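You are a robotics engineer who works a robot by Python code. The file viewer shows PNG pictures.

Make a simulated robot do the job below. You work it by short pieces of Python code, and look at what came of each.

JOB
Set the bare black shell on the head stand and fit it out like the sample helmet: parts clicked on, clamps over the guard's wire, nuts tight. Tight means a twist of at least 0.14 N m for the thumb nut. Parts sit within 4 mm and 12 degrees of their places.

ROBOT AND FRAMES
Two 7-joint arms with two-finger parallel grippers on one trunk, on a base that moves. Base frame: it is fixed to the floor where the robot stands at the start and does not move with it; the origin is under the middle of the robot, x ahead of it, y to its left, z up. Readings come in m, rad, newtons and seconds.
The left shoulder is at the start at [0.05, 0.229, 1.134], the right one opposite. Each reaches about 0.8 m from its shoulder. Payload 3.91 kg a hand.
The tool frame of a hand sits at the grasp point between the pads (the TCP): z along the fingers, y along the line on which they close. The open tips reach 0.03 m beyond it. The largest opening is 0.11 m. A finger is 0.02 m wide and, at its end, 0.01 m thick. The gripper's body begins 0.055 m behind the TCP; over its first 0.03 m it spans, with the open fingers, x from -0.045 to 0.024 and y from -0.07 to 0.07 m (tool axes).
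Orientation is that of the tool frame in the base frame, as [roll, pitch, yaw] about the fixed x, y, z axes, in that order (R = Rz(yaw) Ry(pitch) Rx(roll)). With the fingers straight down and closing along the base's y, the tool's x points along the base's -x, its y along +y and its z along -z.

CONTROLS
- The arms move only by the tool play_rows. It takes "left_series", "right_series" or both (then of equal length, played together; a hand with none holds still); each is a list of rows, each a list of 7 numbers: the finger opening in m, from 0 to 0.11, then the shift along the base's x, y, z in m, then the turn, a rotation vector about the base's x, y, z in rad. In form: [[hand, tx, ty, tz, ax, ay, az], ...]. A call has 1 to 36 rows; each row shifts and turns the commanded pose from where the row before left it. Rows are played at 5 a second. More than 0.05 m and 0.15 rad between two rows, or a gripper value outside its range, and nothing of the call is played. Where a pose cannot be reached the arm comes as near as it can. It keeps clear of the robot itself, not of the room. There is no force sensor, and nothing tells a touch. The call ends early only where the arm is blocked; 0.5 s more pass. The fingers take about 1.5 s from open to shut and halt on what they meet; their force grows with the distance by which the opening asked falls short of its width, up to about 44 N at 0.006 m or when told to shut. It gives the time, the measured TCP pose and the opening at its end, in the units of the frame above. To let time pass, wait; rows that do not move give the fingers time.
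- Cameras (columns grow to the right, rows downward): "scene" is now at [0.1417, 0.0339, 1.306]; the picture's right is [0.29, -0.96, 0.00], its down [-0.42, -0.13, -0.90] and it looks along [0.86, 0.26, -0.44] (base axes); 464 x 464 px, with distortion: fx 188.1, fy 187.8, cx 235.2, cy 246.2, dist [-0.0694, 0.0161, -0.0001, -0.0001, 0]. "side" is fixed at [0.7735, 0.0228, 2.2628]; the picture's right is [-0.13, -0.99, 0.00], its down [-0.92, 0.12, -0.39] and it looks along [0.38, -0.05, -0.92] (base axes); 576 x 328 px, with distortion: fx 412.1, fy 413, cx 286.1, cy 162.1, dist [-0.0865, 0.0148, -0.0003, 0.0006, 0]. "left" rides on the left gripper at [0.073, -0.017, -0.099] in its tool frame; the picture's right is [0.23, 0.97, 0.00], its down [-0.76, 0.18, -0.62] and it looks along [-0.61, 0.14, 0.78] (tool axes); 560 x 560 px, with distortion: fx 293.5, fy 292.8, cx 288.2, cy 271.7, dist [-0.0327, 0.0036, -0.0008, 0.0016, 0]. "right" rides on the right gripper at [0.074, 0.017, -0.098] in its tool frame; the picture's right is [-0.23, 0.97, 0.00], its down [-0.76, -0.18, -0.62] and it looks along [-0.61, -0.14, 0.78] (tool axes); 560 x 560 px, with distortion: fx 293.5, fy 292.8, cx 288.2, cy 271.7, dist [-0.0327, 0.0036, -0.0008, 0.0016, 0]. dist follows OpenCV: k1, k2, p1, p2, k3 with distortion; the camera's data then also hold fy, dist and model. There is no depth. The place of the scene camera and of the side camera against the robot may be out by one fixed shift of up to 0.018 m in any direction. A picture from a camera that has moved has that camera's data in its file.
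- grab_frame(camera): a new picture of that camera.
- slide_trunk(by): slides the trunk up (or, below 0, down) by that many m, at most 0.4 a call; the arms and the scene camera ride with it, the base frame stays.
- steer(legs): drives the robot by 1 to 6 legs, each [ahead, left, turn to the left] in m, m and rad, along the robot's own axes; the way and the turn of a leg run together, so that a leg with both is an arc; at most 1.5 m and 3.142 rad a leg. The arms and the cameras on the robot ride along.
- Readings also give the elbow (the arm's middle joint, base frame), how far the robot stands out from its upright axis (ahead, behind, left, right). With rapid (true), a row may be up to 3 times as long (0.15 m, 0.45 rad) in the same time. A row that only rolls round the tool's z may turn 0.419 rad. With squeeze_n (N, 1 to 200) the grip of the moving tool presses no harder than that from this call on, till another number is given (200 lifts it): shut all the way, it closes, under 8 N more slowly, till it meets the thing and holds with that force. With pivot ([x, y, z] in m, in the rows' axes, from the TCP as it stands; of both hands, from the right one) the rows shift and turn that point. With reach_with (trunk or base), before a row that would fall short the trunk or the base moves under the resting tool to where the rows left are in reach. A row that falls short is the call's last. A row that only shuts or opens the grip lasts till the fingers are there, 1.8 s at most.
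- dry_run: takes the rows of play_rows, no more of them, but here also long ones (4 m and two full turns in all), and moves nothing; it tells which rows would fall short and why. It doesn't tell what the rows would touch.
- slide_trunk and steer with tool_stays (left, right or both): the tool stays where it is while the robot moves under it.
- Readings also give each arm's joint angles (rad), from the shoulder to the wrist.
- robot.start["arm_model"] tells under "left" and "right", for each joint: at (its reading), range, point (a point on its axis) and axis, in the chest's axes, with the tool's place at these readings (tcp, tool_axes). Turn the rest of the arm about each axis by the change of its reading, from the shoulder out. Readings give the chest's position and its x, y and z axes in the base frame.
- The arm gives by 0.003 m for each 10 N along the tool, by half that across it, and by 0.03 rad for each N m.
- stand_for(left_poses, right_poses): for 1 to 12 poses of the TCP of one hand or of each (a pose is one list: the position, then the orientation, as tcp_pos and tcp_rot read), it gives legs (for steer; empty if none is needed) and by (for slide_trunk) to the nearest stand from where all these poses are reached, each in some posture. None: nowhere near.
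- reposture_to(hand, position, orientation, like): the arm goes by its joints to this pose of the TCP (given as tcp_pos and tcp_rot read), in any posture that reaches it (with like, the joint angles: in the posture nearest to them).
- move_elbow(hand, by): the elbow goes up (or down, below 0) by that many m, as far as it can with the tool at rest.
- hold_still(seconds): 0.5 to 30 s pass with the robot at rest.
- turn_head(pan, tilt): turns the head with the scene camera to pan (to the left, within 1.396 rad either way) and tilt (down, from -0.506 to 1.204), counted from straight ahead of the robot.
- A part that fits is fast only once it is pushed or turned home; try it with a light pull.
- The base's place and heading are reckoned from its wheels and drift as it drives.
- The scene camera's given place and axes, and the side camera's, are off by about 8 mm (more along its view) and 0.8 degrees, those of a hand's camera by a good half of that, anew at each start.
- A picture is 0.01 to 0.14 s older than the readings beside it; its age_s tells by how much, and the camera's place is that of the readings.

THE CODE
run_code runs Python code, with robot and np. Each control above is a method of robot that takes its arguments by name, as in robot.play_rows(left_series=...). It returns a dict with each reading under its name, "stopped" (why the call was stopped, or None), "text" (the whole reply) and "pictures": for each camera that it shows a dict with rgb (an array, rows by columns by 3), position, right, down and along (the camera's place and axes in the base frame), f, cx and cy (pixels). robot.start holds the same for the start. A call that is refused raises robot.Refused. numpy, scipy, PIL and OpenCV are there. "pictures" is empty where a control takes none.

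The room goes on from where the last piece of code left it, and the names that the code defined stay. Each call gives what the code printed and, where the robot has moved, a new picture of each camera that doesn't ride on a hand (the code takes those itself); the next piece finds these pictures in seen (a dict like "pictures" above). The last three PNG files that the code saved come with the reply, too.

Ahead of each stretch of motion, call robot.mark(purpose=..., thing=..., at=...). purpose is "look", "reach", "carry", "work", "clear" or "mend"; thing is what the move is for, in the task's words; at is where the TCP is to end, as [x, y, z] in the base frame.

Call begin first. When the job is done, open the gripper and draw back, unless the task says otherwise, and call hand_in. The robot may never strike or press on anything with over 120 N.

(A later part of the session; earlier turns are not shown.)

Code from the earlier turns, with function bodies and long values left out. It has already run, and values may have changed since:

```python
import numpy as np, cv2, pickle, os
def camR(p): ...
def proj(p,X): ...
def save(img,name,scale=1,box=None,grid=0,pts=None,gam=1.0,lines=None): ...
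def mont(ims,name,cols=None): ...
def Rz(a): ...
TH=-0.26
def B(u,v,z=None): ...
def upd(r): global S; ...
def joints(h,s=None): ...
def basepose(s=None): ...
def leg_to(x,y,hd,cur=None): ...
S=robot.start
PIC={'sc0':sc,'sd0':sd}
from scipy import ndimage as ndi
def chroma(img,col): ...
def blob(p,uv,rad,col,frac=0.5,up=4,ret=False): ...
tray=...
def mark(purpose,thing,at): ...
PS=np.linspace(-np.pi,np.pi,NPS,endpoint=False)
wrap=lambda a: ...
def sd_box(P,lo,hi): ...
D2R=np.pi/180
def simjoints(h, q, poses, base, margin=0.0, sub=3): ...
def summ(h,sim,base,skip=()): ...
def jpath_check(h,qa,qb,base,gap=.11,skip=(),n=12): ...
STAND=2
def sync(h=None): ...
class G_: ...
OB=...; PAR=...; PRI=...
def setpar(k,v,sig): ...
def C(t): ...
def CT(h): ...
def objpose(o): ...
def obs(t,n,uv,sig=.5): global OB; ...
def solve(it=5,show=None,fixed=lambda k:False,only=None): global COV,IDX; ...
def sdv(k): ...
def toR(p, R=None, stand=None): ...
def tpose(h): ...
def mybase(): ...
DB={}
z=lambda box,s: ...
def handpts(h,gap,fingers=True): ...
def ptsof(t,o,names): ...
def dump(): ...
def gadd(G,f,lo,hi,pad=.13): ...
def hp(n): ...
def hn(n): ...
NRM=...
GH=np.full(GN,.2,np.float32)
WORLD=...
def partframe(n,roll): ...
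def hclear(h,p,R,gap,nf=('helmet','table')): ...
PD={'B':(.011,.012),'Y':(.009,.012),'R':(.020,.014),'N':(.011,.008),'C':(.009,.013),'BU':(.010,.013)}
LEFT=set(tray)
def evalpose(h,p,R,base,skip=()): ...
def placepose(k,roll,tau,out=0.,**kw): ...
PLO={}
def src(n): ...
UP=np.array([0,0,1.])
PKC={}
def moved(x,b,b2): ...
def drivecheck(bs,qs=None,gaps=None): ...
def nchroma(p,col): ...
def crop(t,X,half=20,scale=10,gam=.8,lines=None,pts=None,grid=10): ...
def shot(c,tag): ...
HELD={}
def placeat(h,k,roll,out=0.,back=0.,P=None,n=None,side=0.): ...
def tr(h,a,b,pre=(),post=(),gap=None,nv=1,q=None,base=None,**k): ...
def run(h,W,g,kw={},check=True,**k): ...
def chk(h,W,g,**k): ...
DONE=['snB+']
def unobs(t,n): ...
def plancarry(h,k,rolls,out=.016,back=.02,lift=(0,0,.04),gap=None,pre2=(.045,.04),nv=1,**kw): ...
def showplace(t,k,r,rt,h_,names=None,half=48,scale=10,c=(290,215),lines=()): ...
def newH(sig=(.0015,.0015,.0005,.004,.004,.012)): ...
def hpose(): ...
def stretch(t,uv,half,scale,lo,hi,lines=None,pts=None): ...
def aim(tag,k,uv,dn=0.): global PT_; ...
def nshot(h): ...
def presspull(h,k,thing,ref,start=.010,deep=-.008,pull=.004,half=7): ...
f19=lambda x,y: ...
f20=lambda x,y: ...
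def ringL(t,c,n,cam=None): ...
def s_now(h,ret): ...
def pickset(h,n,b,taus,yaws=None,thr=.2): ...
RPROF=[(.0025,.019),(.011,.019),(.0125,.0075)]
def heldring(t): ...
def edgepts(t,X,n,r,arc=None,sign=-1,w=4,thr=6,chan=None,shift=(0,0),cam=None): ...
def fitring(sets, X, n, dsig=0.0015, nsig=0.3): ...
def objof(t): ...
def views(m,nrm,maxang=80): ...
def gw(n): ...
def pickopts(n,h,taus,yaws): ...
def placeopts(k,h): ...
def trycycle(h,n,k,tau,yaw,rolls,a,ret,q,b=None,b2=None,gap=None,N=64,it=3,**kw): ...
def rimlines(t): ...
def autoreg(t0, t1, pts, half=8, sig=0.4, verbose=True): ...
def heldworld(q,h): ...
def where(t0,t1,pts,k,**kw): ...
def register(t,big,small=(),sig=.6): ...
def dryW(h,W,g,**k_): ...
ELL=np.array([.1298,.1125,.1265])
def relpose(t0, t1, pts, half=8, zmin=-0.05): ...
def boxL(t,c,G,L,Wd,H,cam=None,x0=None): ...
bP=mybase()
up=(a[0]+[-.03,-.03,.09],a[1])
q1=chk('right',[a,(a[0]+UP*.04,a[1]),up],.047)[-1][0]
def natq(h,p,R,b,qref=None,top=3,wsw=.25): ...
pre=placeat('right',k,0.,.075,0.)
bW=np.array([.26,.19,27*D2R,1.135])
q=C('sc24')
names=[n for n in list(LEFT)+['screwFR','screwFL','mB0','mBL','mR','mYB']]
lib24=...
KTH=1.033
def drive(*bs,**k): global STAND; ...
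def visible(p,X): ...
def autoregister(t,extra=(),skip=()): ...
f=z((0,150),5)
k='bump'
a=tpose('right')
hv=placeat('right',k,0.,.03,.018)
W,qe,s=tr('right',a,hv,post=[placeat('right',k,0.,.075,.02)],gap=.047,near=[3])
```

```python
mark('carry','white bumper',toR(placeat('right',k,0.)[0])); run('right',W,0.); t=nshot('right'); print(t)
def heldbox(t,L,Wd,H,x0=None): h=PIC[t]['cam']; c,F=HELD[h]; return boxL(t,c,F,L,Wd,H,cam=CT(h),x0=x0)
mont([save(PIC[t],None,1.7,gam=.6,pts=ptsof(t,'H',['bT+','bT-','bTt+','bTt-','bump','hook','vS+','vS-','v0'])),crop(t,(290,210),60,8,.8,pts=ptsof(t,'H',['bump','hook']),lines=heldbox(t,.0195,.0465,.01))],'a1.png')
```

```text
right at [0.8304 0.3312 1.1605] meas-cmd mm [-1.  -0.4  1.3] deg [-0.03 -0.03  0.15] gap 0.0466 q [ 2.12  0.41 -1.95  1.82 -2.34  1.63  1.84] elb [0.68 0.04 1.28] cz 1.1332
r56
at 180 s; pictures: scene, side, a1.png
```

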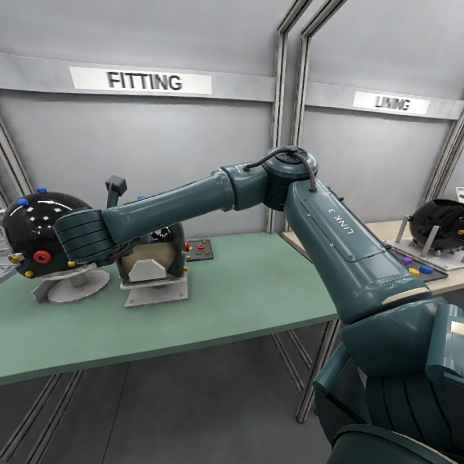

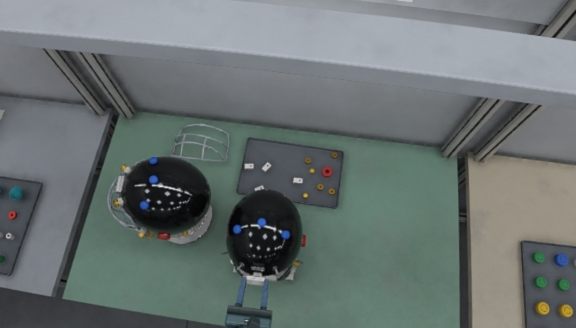

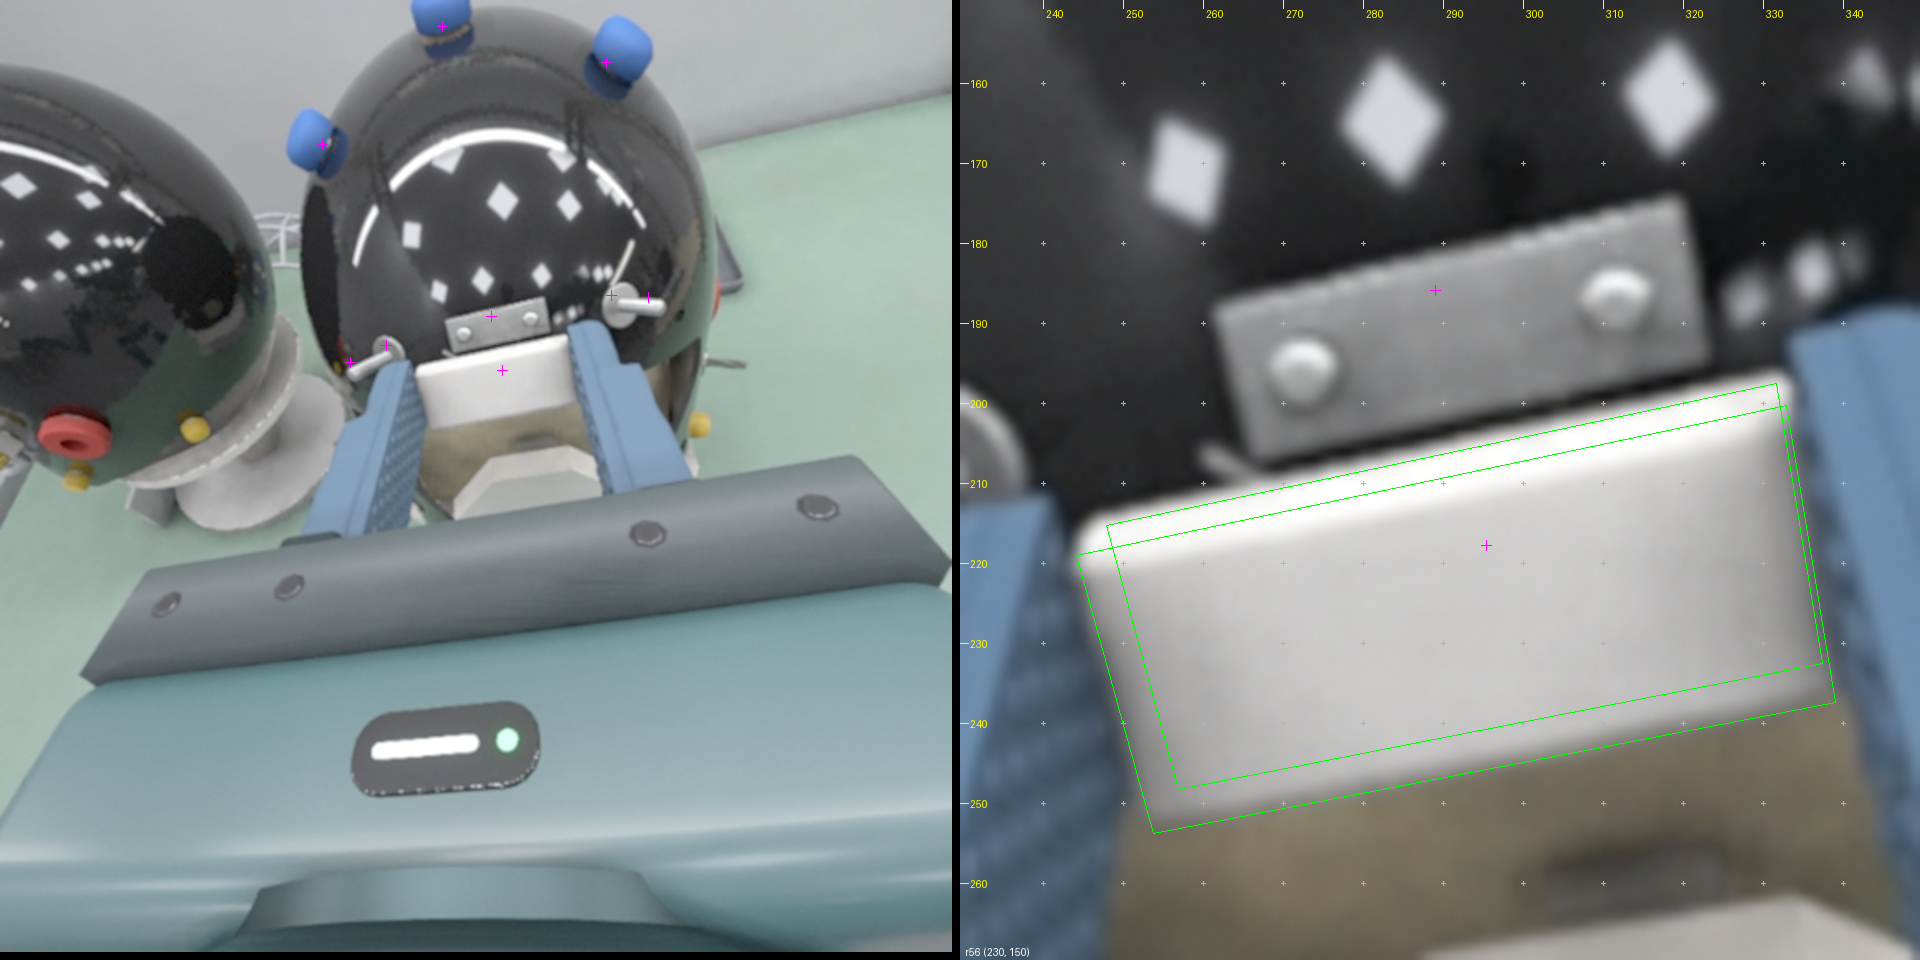

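```python
t='r56'
mont([crop(t,(376,180),22,11,.7),crop(t,(220,212),22,11,.7),crop(t,(425,213),22,11,.7),crop('r52',(175,303),25,9.6,.7),crop('r50',(180,285),25,9.6,.7),crop('r39',(183,232),25,9.6,.7),crop('r46',(203,182),25,9.6,.7),crop('r44',(212,168),25,9.6,.7)],'a2.png',4)
```

```text
at 180 s; pictures: a2.png
```

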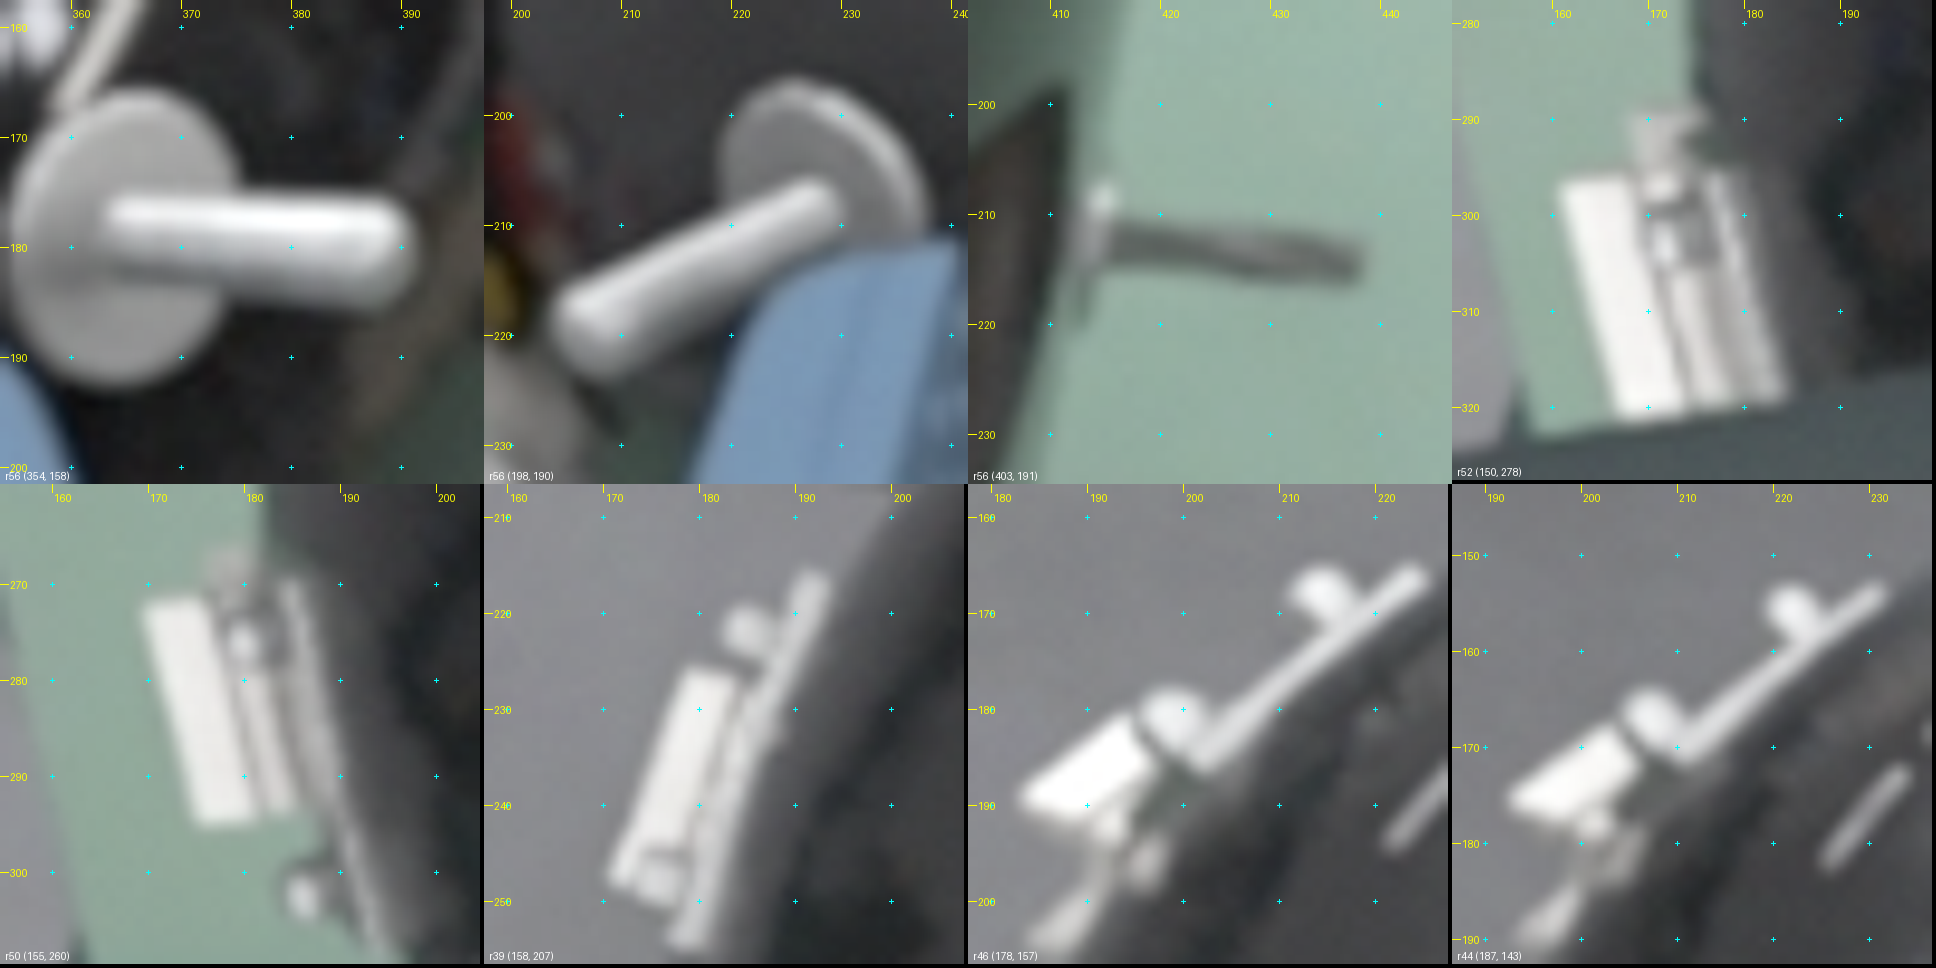

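```python
setpar(('m','pin'),[.115,.012,.069],.005); o50=objof('r50'); o44=objof('r44'); print(o50,o44)
obs('r50','H:pin-',(180,275.5),.6); obs('r50','H:pin+',(186.3,302),.6); obs('r44',o44+':pin+',(207,166.8),.6); obs('r44',o44+':pin-',(222,155.8),.6); obs('r44',o44+':bTt+',(170,190),1.)
newH((.001,.001,.0005,.003,.003,.008))
for n,uv,sg in[('pin+',(311.5,186.7),.4),('pin-',(272.5,195.8),.4),('bT+',(365,179.3),.5),('bTt+',(387.3,180.5),.6),('bT-',(228,208.3),.7),('bTt-',(207.3,219.8),.6),('bSt+',(438.3,214.3),.6),('bS+',(414.5,212.5),.8),('bump',(292.7,190.8),.4)]: obs('r56','H:'+n,uv,sg)
solve(4,show=('r56','r50','r44','sc24')); hpose(); print({n:(PAR['m',n]*1e3).round(1) for n in('pin','bump','hook','bT','bTt','bS','bSt')}); print(mybase())
NRM['bump']=(.847,0,.531); d=PAR['m','pin']-PAR['m','bump']; print('pin height',d@NRM['bump'],'offset along',d@[-.531,0,.847],'on ellipsoid',np.linalg.norm(PAR['m','bump']/ELL))
```

```text
H H15_
r44 5 rms 0.34 worst H15_:bTt+ [-0.7 -0.3] | nuis [-0.5 -0.4 -0.4] [ 0.03 -0.04 -0.01]
r50 6 rms 0.38 worst H16_:bTt- [-0.2 -0.7] | nuis [-0.2  0.1 -0.1] [ 0.01 -0.03  0.  ]
sc24 7 rms 0.37 worst mB0 [-0.6 -0.2] | nuis [ 0.3  0.2 -0.4] [-0.01  0.02 -0.04]
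r56 9 rms 0.42 worst H:bT- [0.7 0.5] | nuis [-0.1 -0.2  0.7] [-0.02 -0.02  0.01]
H [0.9952 0.3268 1.0748] [   0.12    0.12 -178.89]
{'pin': array([115.1,  12.1,  69.5]), 'bump': array([111.8,   0. ,  66.7]), 'hook': array([125.9,   0. ,  51.6]), 'bT': array([104.6,  45.8,  57.4]), 'bTt': array([120.8,  55.1,  67. ]), 'bS': array([ 59.4, 101.8, -36.5]), 'bSt': array([ 66.9, 120.9, -36.7])}
[0.2474 0.1915 0.4739 1.1332]
pin height 0.004311007416220297 offset along 0.0005217978885979357 on ellipsoid 1.0096853679731055
at 180 s; pictures: none, as the robot has not moved
```

```python
aim('r56',k,(292.3,191.0))
t1,t2=presspull('right',k,'white bumper',['bTt+','bTt-'],start=.013,deep=-.011,pull=.0035,half=8)
pts=[(hp('bTt+'),(386,180)),(hp('bT+'),(363,179)),(hp('bTt-'),(209,219)),(hp('bSt+'),(436,214)),(hp('vS+')+hn('vS+')*.005,(366,29)),(hp('vS-')+hn('vS-')*.005,(181,82))]
for t in(t1,t2): relpose('r56',t,pts,zmin=0.)
mont([save(PIC[t2],None,1.7,gam=.6,pts=ptsof(t2,'H',['bT+','bT-','bTt+','bTt-','bump','hook','vS+','vS-','v0'])),crop(t2,(290,235),60,8,.8,pts=ptsof(t2,'H',['bump','hook']),lines=heldbox(t2,.0195,.0465,.01))],'a1.png')
```

```text
offset cmd-true mm [ 0.3  0.1 -0.4] deg [ 0.02  0.07 -0.05]
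aim vs model mm [-0.  0. -0.]
right at [0.8622 0.329  1.1552] meas-cmd mm [-7.5 -1.3  5.9] deg [ 0.08 -1.18 -0.23] gap 0.0466 q [ 2.08  0.41 -2.    1.75 -2.45  1.57  1.84] elb [0.68 0.04 1.27] cz 1.1322
part by reading, mm (ahead,side,out) [ 1.5 -1.3 -1.9] tilt 1.1
shell moved mm:  v0(7.9,-1.1)? vS+(6.6,-1.0)? vS-(5.4,0.0)? bT+(6.0,0.9) bT-(6.1,0.4) hook(-4.3,-4.8)?
right at [0.859  0.3292 1.1562] meas-cmd mm [ 1.6 -1.1 -0.8] deg [ 0.06  0.25 -0.05] gap 0.0466 q [ 2.09  0.42 -1.98  1.76 -2.43  1.58  1.83] elb [0.68 0.04 1.27] cz 1.1326
part by reading, mm (ahead,side,out) [-0.2 -1.   1.2] tilt 0.3
shell moved mm:  v0(3.7,0.3)? vS+(2.9,-0.5) vS-(2.8,0.3) bT+(2.0,0.0) bT-(3.9,0.1) hook(-6.7,9.9)?
bTt+ shift press->pull [ 0. -0.] if free [-2.5 -1.6]
bTt- shift press->pull [-0.1  0.2] if free [ 2.9 -2.5]
part in picture [-0.2  0.1] r57 r58
r57 5 140 corr [ -0.9  -1.9  -4.7 -15.2   1.   -1.7] part (ahead,side,out) mm [-0.5 -0.2  2.4] med 0.54
r58 5 137 corr [-0.5 -0.1 -2.2 -3.9  0.9 -2.1] part (ahead,side,out) mm [-0.5 -0.1  2.6] med 0.28
at 183 s; pictures: scene, side, a1.png
```

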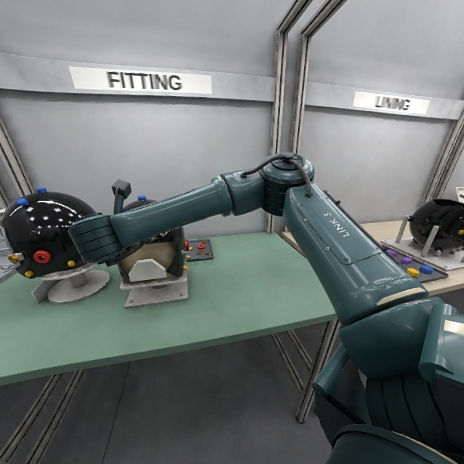

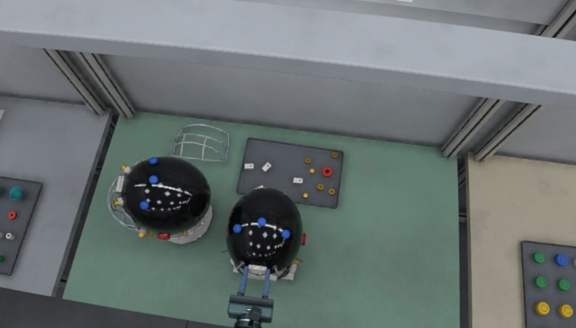

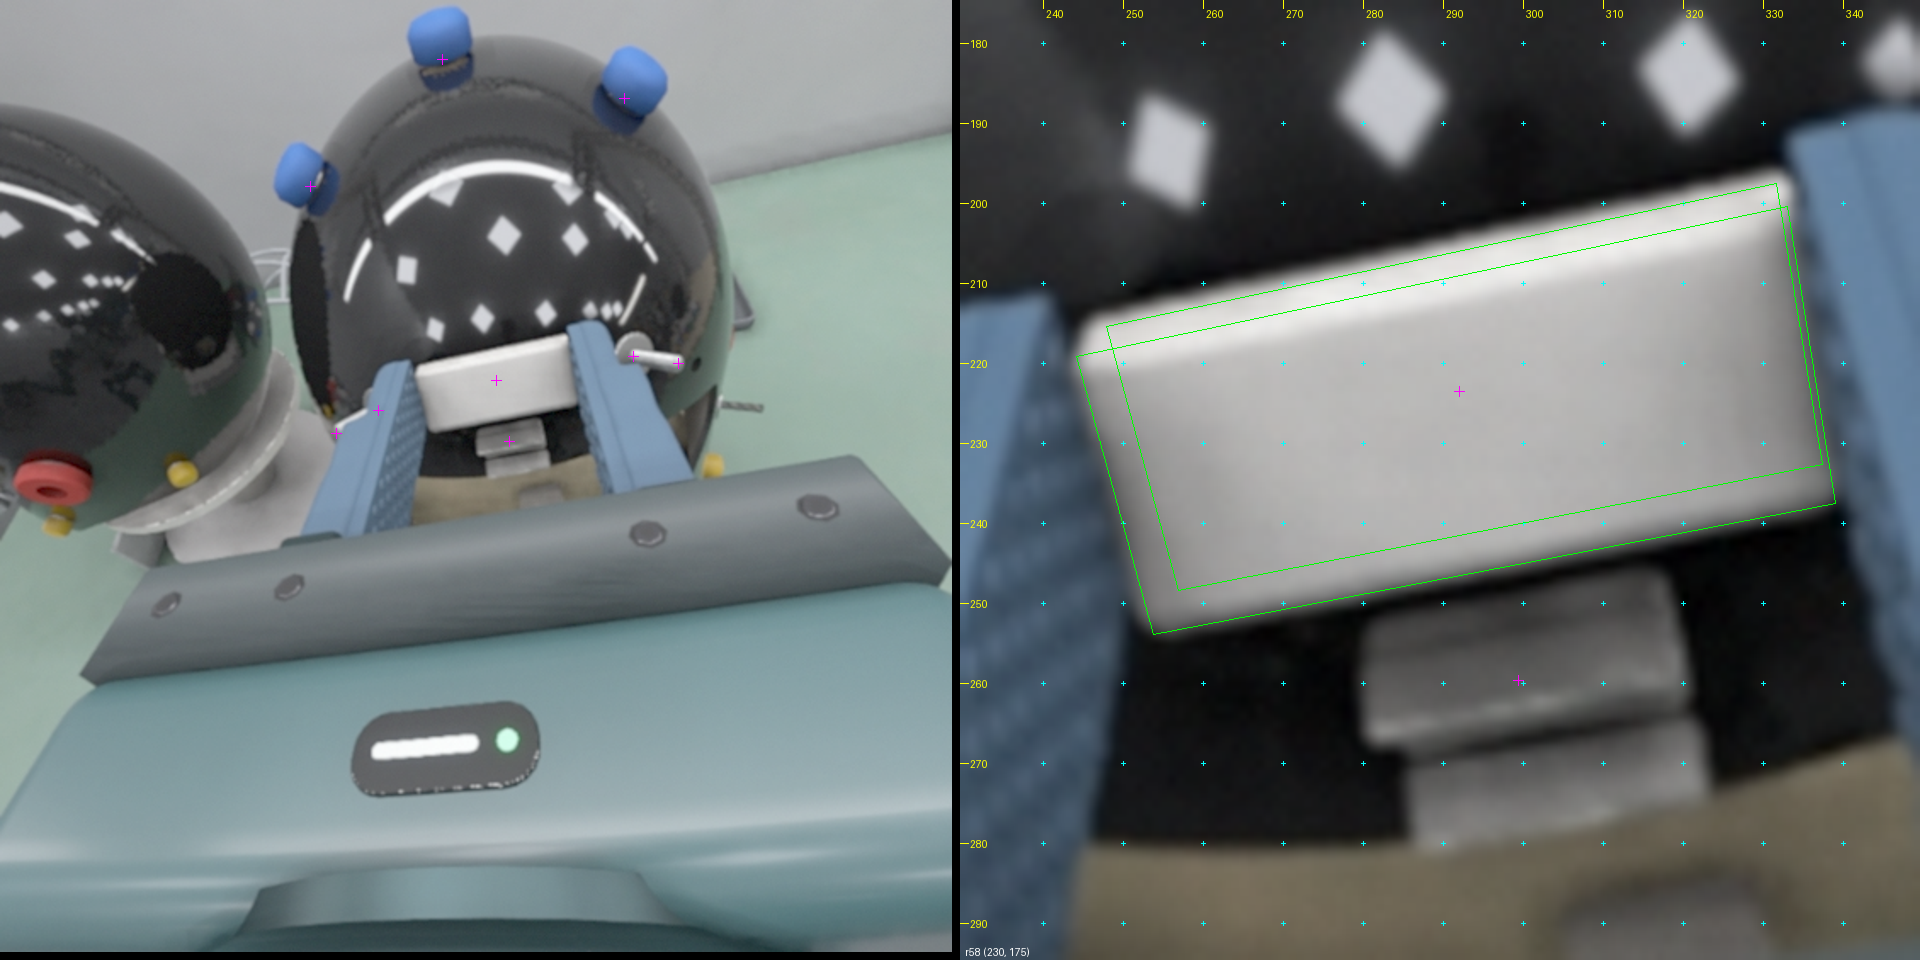

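```python
DONE.append('bump'); dump(); Hc,HR=objpose('H')
gadd(GH,lambda P:sd_box((P-hp('bump'))@partframe(hn('bump'),0),[-.01,-.0235,0],[.01,.0235,.013]),hp('bump')-.03,hp('bump')+.03,.09); PLO.clear(); PKC.clear()
def cmap(k,h,taus,rolls,gap):
    print(k,'roll',' '.join('%4d'%r for r in rolls))
    for tau in taus:
        s=''
        for r in rolls:
            c=hclear(h,*placepose(k,r*D2R,tau*D2R,h0=.002),gap); kk=min(c,key=c.get); s+=' %3d%s'%(np.clip(c[kk]*1e3,-99,99),kk[0])
        print('%8d'%tau,s)
cmap('snB-','left',(55,62,66,75,85,95),(60,75,90,100,110,120,135,150,240,255,270),.026)
cmap('snB-','left',(-50,-58,-66,-75,-85,-95),(60,75,90,240,255,270,280,290,300,315,330),.026)
cmap('ear-','left',(45,55,62,66),(45,60,75,90,105,120,135,150),.046)
cmap('ear-','left',(-35,-45,-52,-58),(225,240,255,270,285,300,315,330),.046)
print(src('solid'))
```

```text
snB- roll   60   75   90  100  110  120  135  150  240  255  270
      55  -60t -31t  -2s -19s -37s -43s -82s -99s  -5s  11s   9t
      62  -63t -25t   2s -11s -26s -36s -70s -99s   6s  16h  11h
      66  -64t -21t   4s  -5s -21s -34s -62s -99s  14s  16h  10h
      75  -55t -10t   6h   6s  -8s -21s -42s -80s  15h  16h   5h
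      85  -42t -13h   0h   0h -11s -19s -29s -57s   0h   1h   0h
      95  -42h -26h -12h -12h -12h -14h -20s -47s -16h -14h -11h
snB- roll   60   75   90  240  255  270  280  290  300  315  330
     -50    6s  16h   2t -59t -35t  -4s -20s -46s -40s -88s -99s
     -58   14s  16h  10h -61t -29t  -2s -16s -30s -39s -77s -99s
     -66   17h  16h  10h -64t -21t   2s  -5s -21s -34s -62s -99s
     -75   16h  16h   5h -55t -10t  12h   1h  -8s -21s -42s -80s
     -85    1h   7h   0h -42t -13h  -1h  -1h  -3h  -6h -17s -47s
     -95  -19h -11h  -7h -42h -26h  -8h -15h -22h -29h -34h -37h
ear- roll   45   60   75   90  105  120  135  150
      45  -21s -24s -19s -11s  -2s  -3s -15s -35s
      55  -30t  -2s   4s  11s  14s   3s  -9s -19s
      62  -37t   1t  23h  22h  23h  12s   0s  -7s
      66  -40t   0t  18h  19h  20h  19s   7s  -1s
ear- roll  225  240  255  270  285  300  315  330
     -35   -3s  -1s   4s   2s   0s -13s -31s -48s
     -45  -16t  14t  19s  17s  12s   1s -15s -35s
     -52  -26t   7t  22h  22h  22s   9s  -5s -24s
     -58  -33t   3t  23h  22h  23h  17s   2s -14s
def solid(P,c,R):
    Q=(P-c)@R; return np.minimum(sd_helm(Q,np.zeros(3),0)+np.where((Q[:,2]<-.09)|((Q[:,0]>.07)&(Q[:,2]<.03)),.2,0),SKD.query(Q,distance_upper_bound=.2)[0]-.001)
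at 183 s; pictures: none, as the robot has not moved
```

```python
def clr(h,k,tau,roll,gap=.026,outs=((0,0),(.007,0),(.007,.02),(.007,.05)),verbose=False):
    p,R=placepose(k,roll*D2R,tau*D2R,h0=.002); G=partframe(hn(k),roll*D2R); H=handpts(h,gap); nb=len(handpts(h,gap,False)); w=(1,)
    for o,bk in outs:
        P=p+hn(k)*o-G[:,0]*bk+H[:,:3]@R.T
        for kk,f in WORLD.items():
            v=f(P)-H[:,3]
            if kk=='helmet': v[nb:]+=.012
            j=v.argmin(); w=min(w,(float(v[j]),kk,(o,bk),H[j,:3].round(3).tolist(),P[j].round(3).tolist()))
    return w
for taus,rolls in(((62,66,70,74,78,82),range(80,112,3)),((-58,-62,-66,-70,-74,-78,-82),range(260,292,3))):
    for tau in taus:
        b=max((clr('left','snB-',tau,r),r) for r in rolls); print(tau,b[1],'%.1f'%(b[0][0]*1e3),*b[0][1:])
from skimage import measure
```

```text
62 92 0.2 sample (0.007, 0) [0.024, 0.061, -0.078] [1.014, 0.544, 1.01]
66 92 0.0 sample (0.007, 0.02) [0.024, 0.061, -0.102] [0.974, 0.566, 1.01]
70 92 4.1 sample (0.007, 0.02) [0.024, 0.061, -0.102] [0.966, 0.562, 1.014]
74 92 8.4 helmet (0, 0) [-0.01, -0.024, 0.03] [1.042, 0.406, 0.968]
78 98 6.3 helmet (0, 0) [-0.045, -0.022, -0.057] [0.953, 0.434, 0.988]
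82 101 1.5 helmet (0, 0) [-0.045, -0.022, -0.057] [0.953, 0.43, 0.994]
-58 269 -4.4 sample (0.007, 0.05) [0.0, 0.0, -0.19] [0.969, 0.577, 0.932]
-62 266 -3.7 sample (0.007, 0.05) [-0.034, -0.042, -0.097] [1.047, 0.536, 0.981]
-66 269 -2.2 sample (0.007, 0) [-0.034, -0.042, -0.097] [0.996, 0.552, 0.985]
-70 269 0.2 helmet (0.007, 0.05) [0.081, -0.017, -0.108] [0.948, 0.451, 1.009]
-74 281 -7.6 helmet (0.007, 0.02) [0.081, -0.017, -0.108] [0.929, 0.461, 1.037]
-78 284 -17.2 helmet (0.007, 0.05) [0.081, -0.017, -0.108] [0.956, 0.438, 1.039]
-82 260 -23.8 helmet (0.007, 0.05) [0.081, -0.017, -0.108] [0.942, 0.416, 1.009]
Traceback (most recent call last):
  File "code189", line 13, in <module>
    from skimage import measure
ModuleNotFoundError: No module named 'skimage'
at 183 s; pictures: none, as the robot has not moved
```

```python
import os,glob,time,inspect
import ast
def lastdefs(names=None):
    D={}
    for f in sorted(glob.glob('/workdir/runs/start0/lib*.py'),key=lambda s:(len(s),s)):
        src=open(f).read()
        for n in ast.parse(src).body:
            if isinstance(n,ast.FunctionDef): D[n.name]=(f,ast.get_source_segment(src,n))
    return D
DEFS=lastdefs()
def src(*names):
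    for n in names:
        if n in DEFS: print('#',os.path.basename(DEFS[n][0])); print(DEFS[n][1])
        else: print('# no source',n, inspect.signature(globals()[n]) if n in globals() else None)
print({k:os.path.basename(v[0])[3:-3] for k,v in DEFS.items()})
src('presspull','aim','along','placeat','leave','run','chk','tr')
```

```text
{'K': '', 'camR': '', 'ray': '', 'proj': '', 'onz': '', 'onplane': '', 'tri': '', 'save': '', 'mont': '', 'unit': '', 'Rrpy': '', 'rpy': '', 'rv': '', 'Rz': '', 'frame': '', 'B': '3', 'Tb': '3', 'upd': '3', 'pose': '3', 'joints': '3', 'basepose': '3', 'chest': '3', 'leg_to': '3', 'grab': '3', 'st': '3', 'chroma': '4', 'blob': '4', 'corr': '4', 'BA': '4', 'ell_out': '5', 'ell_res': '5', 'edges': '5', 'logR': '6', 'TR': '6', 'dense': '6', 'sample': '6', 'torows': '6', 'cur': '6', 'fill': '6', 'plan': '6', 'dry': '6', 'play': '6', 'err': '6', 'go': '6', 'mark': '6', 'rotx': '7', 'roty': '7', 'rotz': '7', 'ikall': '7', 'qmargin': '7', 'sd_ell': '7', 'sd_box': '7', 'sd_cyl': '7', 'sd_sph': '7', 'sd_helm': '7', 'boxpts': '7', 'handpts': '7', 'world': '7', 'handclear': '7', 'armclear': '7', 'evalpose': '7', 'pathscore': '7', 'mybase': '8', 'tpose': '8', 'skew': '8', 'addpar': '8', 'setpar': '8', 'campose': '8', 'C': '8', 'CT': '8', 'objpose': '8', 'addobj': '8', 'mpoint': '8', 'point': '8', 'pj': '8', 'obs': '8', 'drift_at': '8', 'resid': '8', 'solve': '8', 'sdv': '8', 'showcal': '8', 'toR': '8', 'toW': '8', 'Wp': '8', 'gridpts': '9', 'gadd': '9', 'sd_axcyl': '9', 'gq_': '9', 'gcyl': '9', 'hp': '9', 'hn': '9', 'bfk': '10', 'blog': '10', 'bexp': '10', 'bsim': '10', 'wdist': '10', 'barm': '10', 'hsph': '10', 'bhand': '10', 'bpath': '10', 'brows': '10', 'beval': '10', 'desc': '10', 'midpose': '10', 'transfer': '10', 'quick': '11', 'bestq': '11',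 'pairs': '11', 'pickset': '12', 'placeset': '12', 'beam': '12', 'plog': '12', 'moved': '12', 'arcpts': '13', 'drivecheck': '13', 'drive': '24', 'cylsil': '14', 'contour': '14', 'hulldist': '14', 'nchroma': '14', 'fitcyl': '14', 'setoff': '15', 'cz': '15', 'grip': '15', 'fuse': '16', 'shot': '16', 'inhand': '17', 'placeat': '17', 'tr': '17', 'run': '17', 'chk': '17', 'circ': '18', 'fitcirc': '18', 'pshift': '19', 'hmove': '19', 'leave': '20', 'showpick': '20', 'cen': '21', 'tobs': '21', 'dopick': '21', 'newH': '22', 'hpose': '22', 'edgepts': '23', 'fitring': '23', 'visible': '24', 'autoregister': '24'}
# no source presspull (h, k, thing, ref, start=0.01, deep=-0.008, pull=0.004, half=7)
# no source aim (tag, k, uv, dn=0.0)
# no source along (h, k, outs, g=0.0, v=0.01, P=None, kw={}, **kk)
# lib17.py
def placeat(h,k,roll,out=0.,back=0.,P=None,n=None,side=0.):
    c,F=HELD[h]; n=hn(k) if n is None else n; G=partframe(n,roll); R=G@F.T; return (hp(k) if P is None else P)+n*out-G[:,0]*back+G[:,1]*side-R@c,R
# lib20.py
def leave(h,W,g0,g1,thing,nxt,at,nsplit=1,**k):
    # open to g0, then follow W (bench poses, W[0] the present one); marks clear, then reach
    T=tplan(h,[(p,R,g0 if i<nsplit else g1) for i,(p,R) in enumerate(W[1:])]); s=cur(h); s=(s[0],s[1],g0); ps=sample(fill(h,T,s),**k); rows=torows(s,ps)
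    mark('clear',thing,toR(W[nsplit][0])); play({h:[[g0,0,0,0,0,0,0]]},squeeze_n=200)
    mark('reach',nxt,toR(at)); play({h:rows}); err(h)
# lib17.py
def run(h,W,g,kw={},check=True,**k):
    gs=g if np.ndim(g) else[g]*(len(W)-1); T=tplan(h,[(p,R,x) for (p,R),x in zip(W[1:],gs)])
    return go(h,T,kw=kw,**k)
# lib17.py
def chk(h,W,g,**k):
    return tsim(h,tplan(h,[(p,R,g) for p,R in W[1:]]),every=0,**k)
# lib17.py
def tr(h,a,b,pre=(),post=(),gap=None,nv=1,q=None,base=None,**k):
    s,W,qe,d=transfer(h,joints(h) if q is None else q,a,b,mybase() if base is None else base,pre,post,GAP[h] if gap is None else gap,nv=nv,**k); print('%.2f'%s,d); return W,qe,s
at 183 s; pictures: none, as the robot has not moved
```

```python
src('transfer','quick','clr','hclear','oclear','pickpose','placepose','pickopts','placeopts','others','gcyl')
```

```text
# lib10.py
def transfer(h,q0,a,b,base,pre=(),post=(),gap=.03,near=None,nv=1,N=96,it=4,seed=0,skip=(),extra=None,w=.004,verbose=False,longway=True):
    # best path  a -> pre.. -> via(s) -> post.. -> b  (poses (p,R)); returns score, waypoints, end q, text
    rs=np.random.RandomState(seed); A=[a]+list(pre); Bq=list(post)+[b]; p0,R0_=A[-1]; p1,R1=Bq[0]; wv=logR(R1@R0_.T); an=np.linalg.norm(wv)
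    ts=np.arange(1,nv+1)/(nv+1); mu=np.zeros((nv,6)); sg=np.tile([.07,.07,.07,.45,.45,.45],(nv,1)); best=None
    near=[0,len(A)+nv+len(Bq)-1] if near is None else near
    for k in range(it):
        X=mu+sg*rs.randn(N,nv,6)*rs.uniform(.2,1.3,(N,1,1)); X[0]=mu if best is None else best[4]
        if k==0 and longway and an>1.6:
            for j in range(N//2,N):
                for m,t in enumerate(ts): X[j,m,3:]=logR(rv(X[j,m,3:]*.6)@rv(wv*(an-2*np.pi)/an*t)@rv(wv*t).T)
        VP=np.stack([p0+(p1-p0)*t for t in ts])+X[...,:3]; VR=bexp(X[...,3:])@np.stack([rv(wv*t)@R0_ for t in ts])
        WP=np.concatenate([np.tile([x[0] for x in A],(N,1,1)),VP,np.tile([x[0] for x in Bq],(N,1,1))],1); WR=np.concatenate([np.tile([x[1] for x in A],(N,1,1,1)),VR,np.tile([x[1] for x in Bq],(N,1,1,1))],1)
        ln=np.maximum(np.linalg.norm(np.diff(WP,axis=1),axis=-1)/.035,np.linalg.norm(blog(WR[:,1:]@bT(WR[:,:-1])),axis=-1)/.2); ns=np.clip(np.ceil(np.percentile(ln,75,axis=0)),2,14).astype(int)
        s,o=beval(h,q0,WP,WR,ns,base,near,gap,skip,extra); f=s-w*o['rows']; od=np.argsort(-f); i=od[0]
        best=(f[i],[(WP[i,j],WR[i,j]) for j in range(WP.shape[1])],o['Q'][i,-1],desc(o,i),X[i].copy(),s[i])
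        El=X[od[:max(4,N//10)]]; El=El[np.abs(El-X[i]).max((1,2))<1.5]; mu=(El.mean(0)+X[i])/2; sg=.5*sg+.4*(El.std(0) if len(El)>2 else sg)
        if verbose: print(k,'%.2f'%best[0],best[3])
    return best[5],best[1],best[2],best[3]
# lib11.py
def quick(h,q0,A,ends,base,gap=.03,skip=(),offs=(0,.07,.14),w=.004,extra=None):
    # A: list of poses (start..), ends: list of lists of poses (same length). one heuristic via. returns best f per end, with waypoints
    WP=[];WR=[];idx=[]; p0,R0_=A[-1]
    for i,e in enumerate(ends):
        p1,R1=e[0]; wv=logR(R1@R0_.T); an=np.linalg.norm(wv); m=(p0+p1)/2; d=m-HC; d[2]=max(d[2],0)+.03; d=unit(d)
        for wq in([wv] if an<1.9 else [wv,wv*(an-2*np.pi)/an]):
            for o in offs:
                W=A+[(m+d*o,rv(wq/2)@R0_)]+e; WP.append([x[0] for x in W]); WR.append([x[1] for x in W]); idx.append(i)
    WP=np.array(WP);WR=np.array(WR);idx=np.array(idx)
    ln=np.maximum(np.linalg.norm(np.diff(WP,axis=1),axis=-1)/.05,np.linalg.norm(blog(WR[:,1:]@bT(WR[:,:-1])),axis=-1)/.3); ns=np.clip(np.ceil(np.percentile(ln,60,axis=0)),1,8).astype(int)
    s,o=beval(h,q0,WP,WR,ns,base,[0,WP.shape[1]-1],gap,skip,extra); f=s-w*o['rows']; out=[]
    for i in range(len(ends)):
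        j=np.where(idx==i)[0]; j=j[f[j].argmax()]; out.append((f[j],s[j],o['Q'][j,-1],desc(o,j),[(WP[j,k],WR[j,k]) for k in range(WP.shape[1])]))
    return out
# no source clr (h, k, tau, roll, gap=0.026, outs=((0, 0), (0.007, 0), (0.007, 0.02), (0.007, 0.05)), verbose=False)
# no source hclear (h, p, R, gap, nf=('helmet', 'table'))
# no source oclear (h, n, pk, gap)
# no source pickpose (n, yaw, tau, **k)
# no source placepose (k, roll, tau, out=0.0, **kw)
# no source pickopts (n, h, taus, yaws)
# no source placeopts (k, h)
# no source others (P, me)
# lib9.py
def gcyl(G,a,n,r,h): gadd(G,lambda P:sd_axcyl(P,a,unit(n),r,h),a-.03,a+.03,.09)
at 183 s; pictures: none, as the robot has not moved
```

```python
t=nshot('right'); print(t); shot('scene','sc25'); shot('side','sd25'); tl=nshot('left'); print(tl)
from PIL import Image
def simg(t,name,s=2):
    im=PIC[t]['rgb']; Image.fromarray(cv2.resize(im,None,fx=s,fy=s,interpolation=cv2.INTER_CUBIC)).save(name)
simg(t,'a1.png',1.6); simg('sc25','a2.png',2); simg('sd25','a3.png',2)
print(mybase(),tpose('right'),tpose('left'),joints('left'),joints('right'))
print(list(PIC.keys()))
```

```text
r59
l30
[0.2475 0.1914 0.4739 1.1326] (array([0.8492, 0.3247, 1.157 ]), array([[ 0.2575,  0.0172,  0.9661],
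       [ 0.004 , -0.9999,  0.0167],
       [ 0.9663, -0.0004, -0.2575]])) (array([0.3593, 0.8481, 1.0878]), array([[ 0.0137, -0.713 ,  0.701 ],
       [-0.0079,  0.701 ,  0.7131],
       [-0.9999, -0.0153,  0.0039]])) [-0.152  0.525  0.866  2.238  0.719 -0.841  0.016] [ 2.089  0.417 -1.979  1.758 -2.426  1.578  1.826]
['sc0', 'sd0', 'sc1', 'sd1', 'l1', 'r1', 'l2', 'l3', 'l4', 'l5', 'sc2', 'l6', 'sc3', 'l7', 'sc4', 'sc5', 'sd2', 'r2', 'l8', 'l9', 'r3', 'l10', 'r4', 'l11', 'r5', 'l12', 'r6', 'sd3', 'sc6', 'l13', 'r7', 'l14', 'r8', 'l15', 'r9', 'sd4', 'sc7', 'l16', 'r10', 'sd5', 'sc8', 'l17', 'r11', 'l18', 'r12', 'sd6', 'sc9', 'l19', 'r13', 'sd7', 'sc10', 'l20', 'sc11', 'sd8', 'r14', 'l21', 'l22', 'sc12', 'l23', 'sc13', 'sd9', 'l24', 'sc14', 'sd10', 'l25', 'sc15', 'sd11', 'l26', 'sc16', 'sd12', 'l27', 'sc17', 'l28', 'sc18', 'l29', 'sc19', 'sd13', 'r15', 'tmp', 'tmp2', 'sc20', 'sc21', 'r16', 'sd14', 'r17', 'r18', 'r19', 'r20', '_s', 'r21', 'r22', 'r23', 'sd15', 'r24', 'sc22', 'sd16', 'r25', 'r26', 'r27', 'r28', 'r29', 'r30', 'r31', 'r32', 'r33', 'r34', 'r35', 'r36', 'r37', 'r38', 'r39', 'r40', 'r41', 'r42', 'r43', 'r44', 'r45', 'r46', 'r47', 'sc23', 'r48', 'r49', 'r50', 'r51', 'r52', 'r53', 'r54', 'sc24', 'r55', 'r56', 'r57', 'r58', 'r59', 'sc25', 'sd25', 'l30']
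at 183 s; pictures: a1.png, a2.png, a3.png
```

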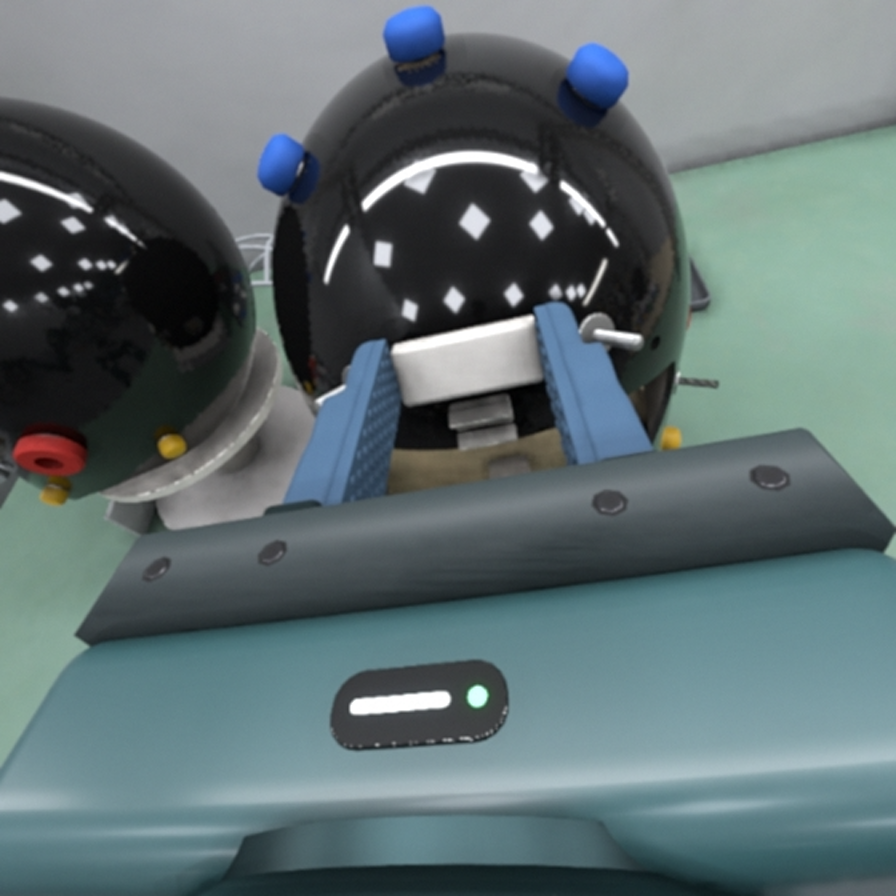

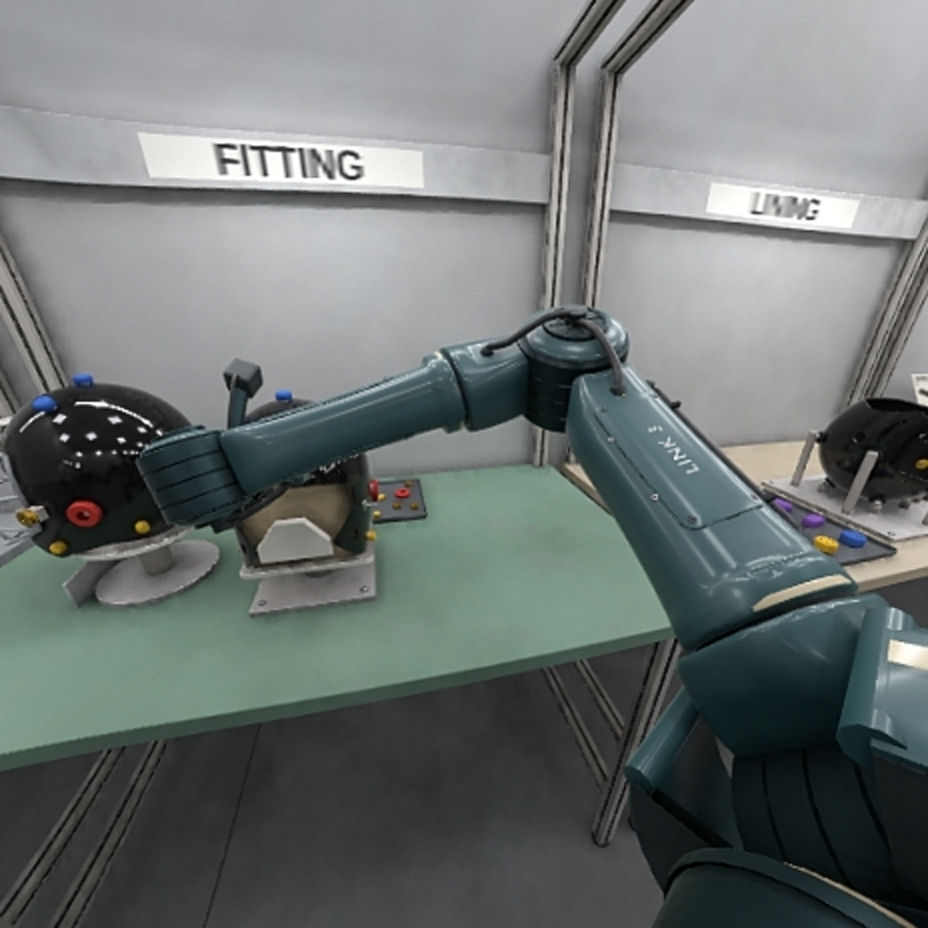

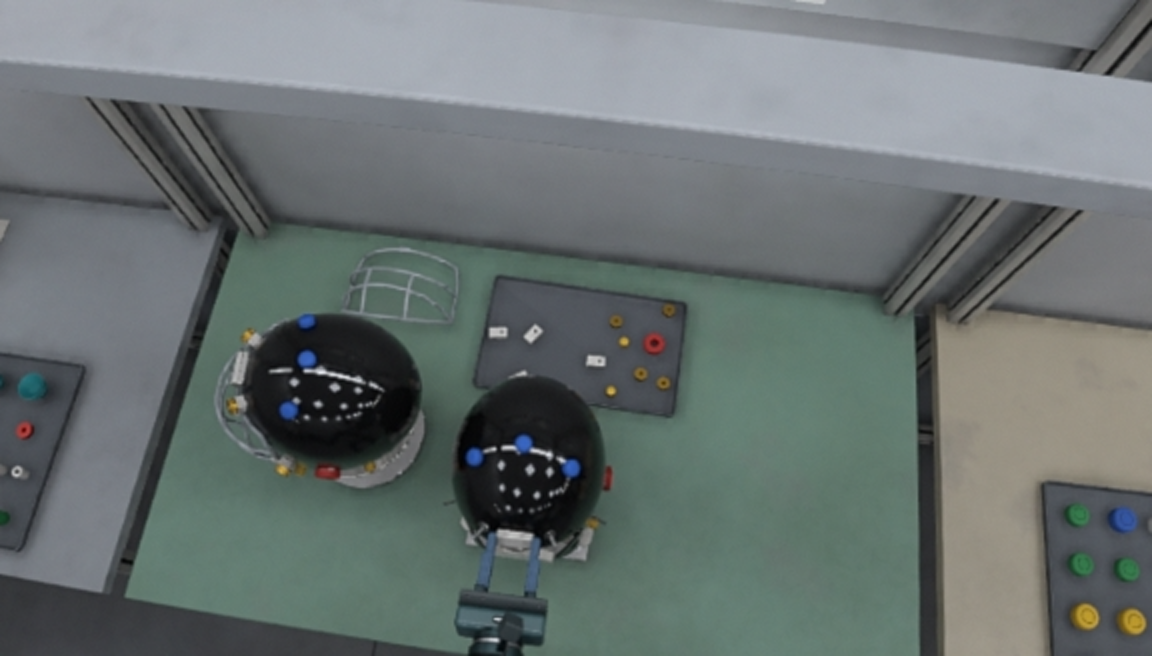

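```python
src('pickset','placeset','dopick','newH','hpose','tobs','cen','showpick')
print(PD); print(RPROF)
```

```text
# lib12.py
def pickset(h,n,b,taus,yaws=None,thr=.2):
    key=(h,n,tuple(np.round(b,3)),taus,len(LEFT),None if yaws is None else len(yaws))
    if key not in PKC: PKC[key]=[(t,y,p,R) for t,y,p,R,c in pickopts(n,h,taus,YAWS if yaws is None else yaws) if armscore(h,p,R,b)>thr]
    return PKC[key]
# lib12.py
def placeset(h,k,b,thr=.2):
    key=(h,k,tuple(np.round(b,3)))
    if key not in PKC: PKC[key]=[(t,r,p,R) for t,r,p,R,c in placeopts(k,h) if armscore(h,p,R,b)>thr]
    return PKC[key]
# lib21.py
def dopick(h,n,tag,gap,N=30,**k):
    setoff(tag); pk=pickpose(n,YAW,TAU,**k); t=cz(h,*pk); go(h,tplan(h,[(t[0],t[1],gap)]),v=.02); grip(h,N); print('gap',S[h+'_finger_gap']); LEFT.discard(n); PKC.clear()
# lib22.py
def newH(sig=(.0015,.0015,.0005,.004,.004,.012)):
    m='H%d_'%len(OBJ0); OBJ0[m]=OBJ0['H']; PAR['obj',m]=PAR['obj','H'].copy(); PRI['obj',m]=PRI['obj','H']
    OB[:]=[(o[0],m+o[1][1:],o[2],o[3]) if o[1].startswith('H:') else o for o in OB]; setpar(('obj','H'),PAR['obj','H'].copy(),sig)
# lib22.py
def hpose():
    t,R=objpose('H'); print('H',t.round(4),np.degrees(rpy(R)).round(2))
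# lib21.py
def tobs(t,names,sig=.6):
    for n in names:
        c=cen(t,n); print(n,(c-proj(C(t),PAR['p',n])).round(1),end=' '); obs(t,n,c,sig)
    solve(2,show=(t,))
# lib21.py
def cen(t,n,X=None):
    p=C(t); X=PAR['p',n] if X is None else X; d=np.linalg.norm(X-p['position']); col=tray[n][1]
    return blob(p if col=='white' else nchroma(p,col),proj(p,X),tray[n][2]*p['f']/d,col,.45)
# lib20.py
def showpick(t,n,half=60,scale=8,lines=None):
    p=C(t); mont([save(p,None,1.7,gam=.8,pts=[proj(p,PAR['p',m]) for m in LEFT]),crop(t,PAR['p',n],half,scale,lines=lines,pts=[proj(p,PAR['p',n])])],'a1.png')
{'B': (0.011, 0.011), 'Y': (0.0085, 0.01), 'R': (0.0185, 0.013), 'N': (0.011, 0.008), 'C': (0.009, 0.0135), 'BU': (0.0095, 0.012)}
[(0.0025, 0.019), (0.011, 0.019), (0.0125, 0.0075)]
at 183 s; pictures: none, as the robot has not moved
```

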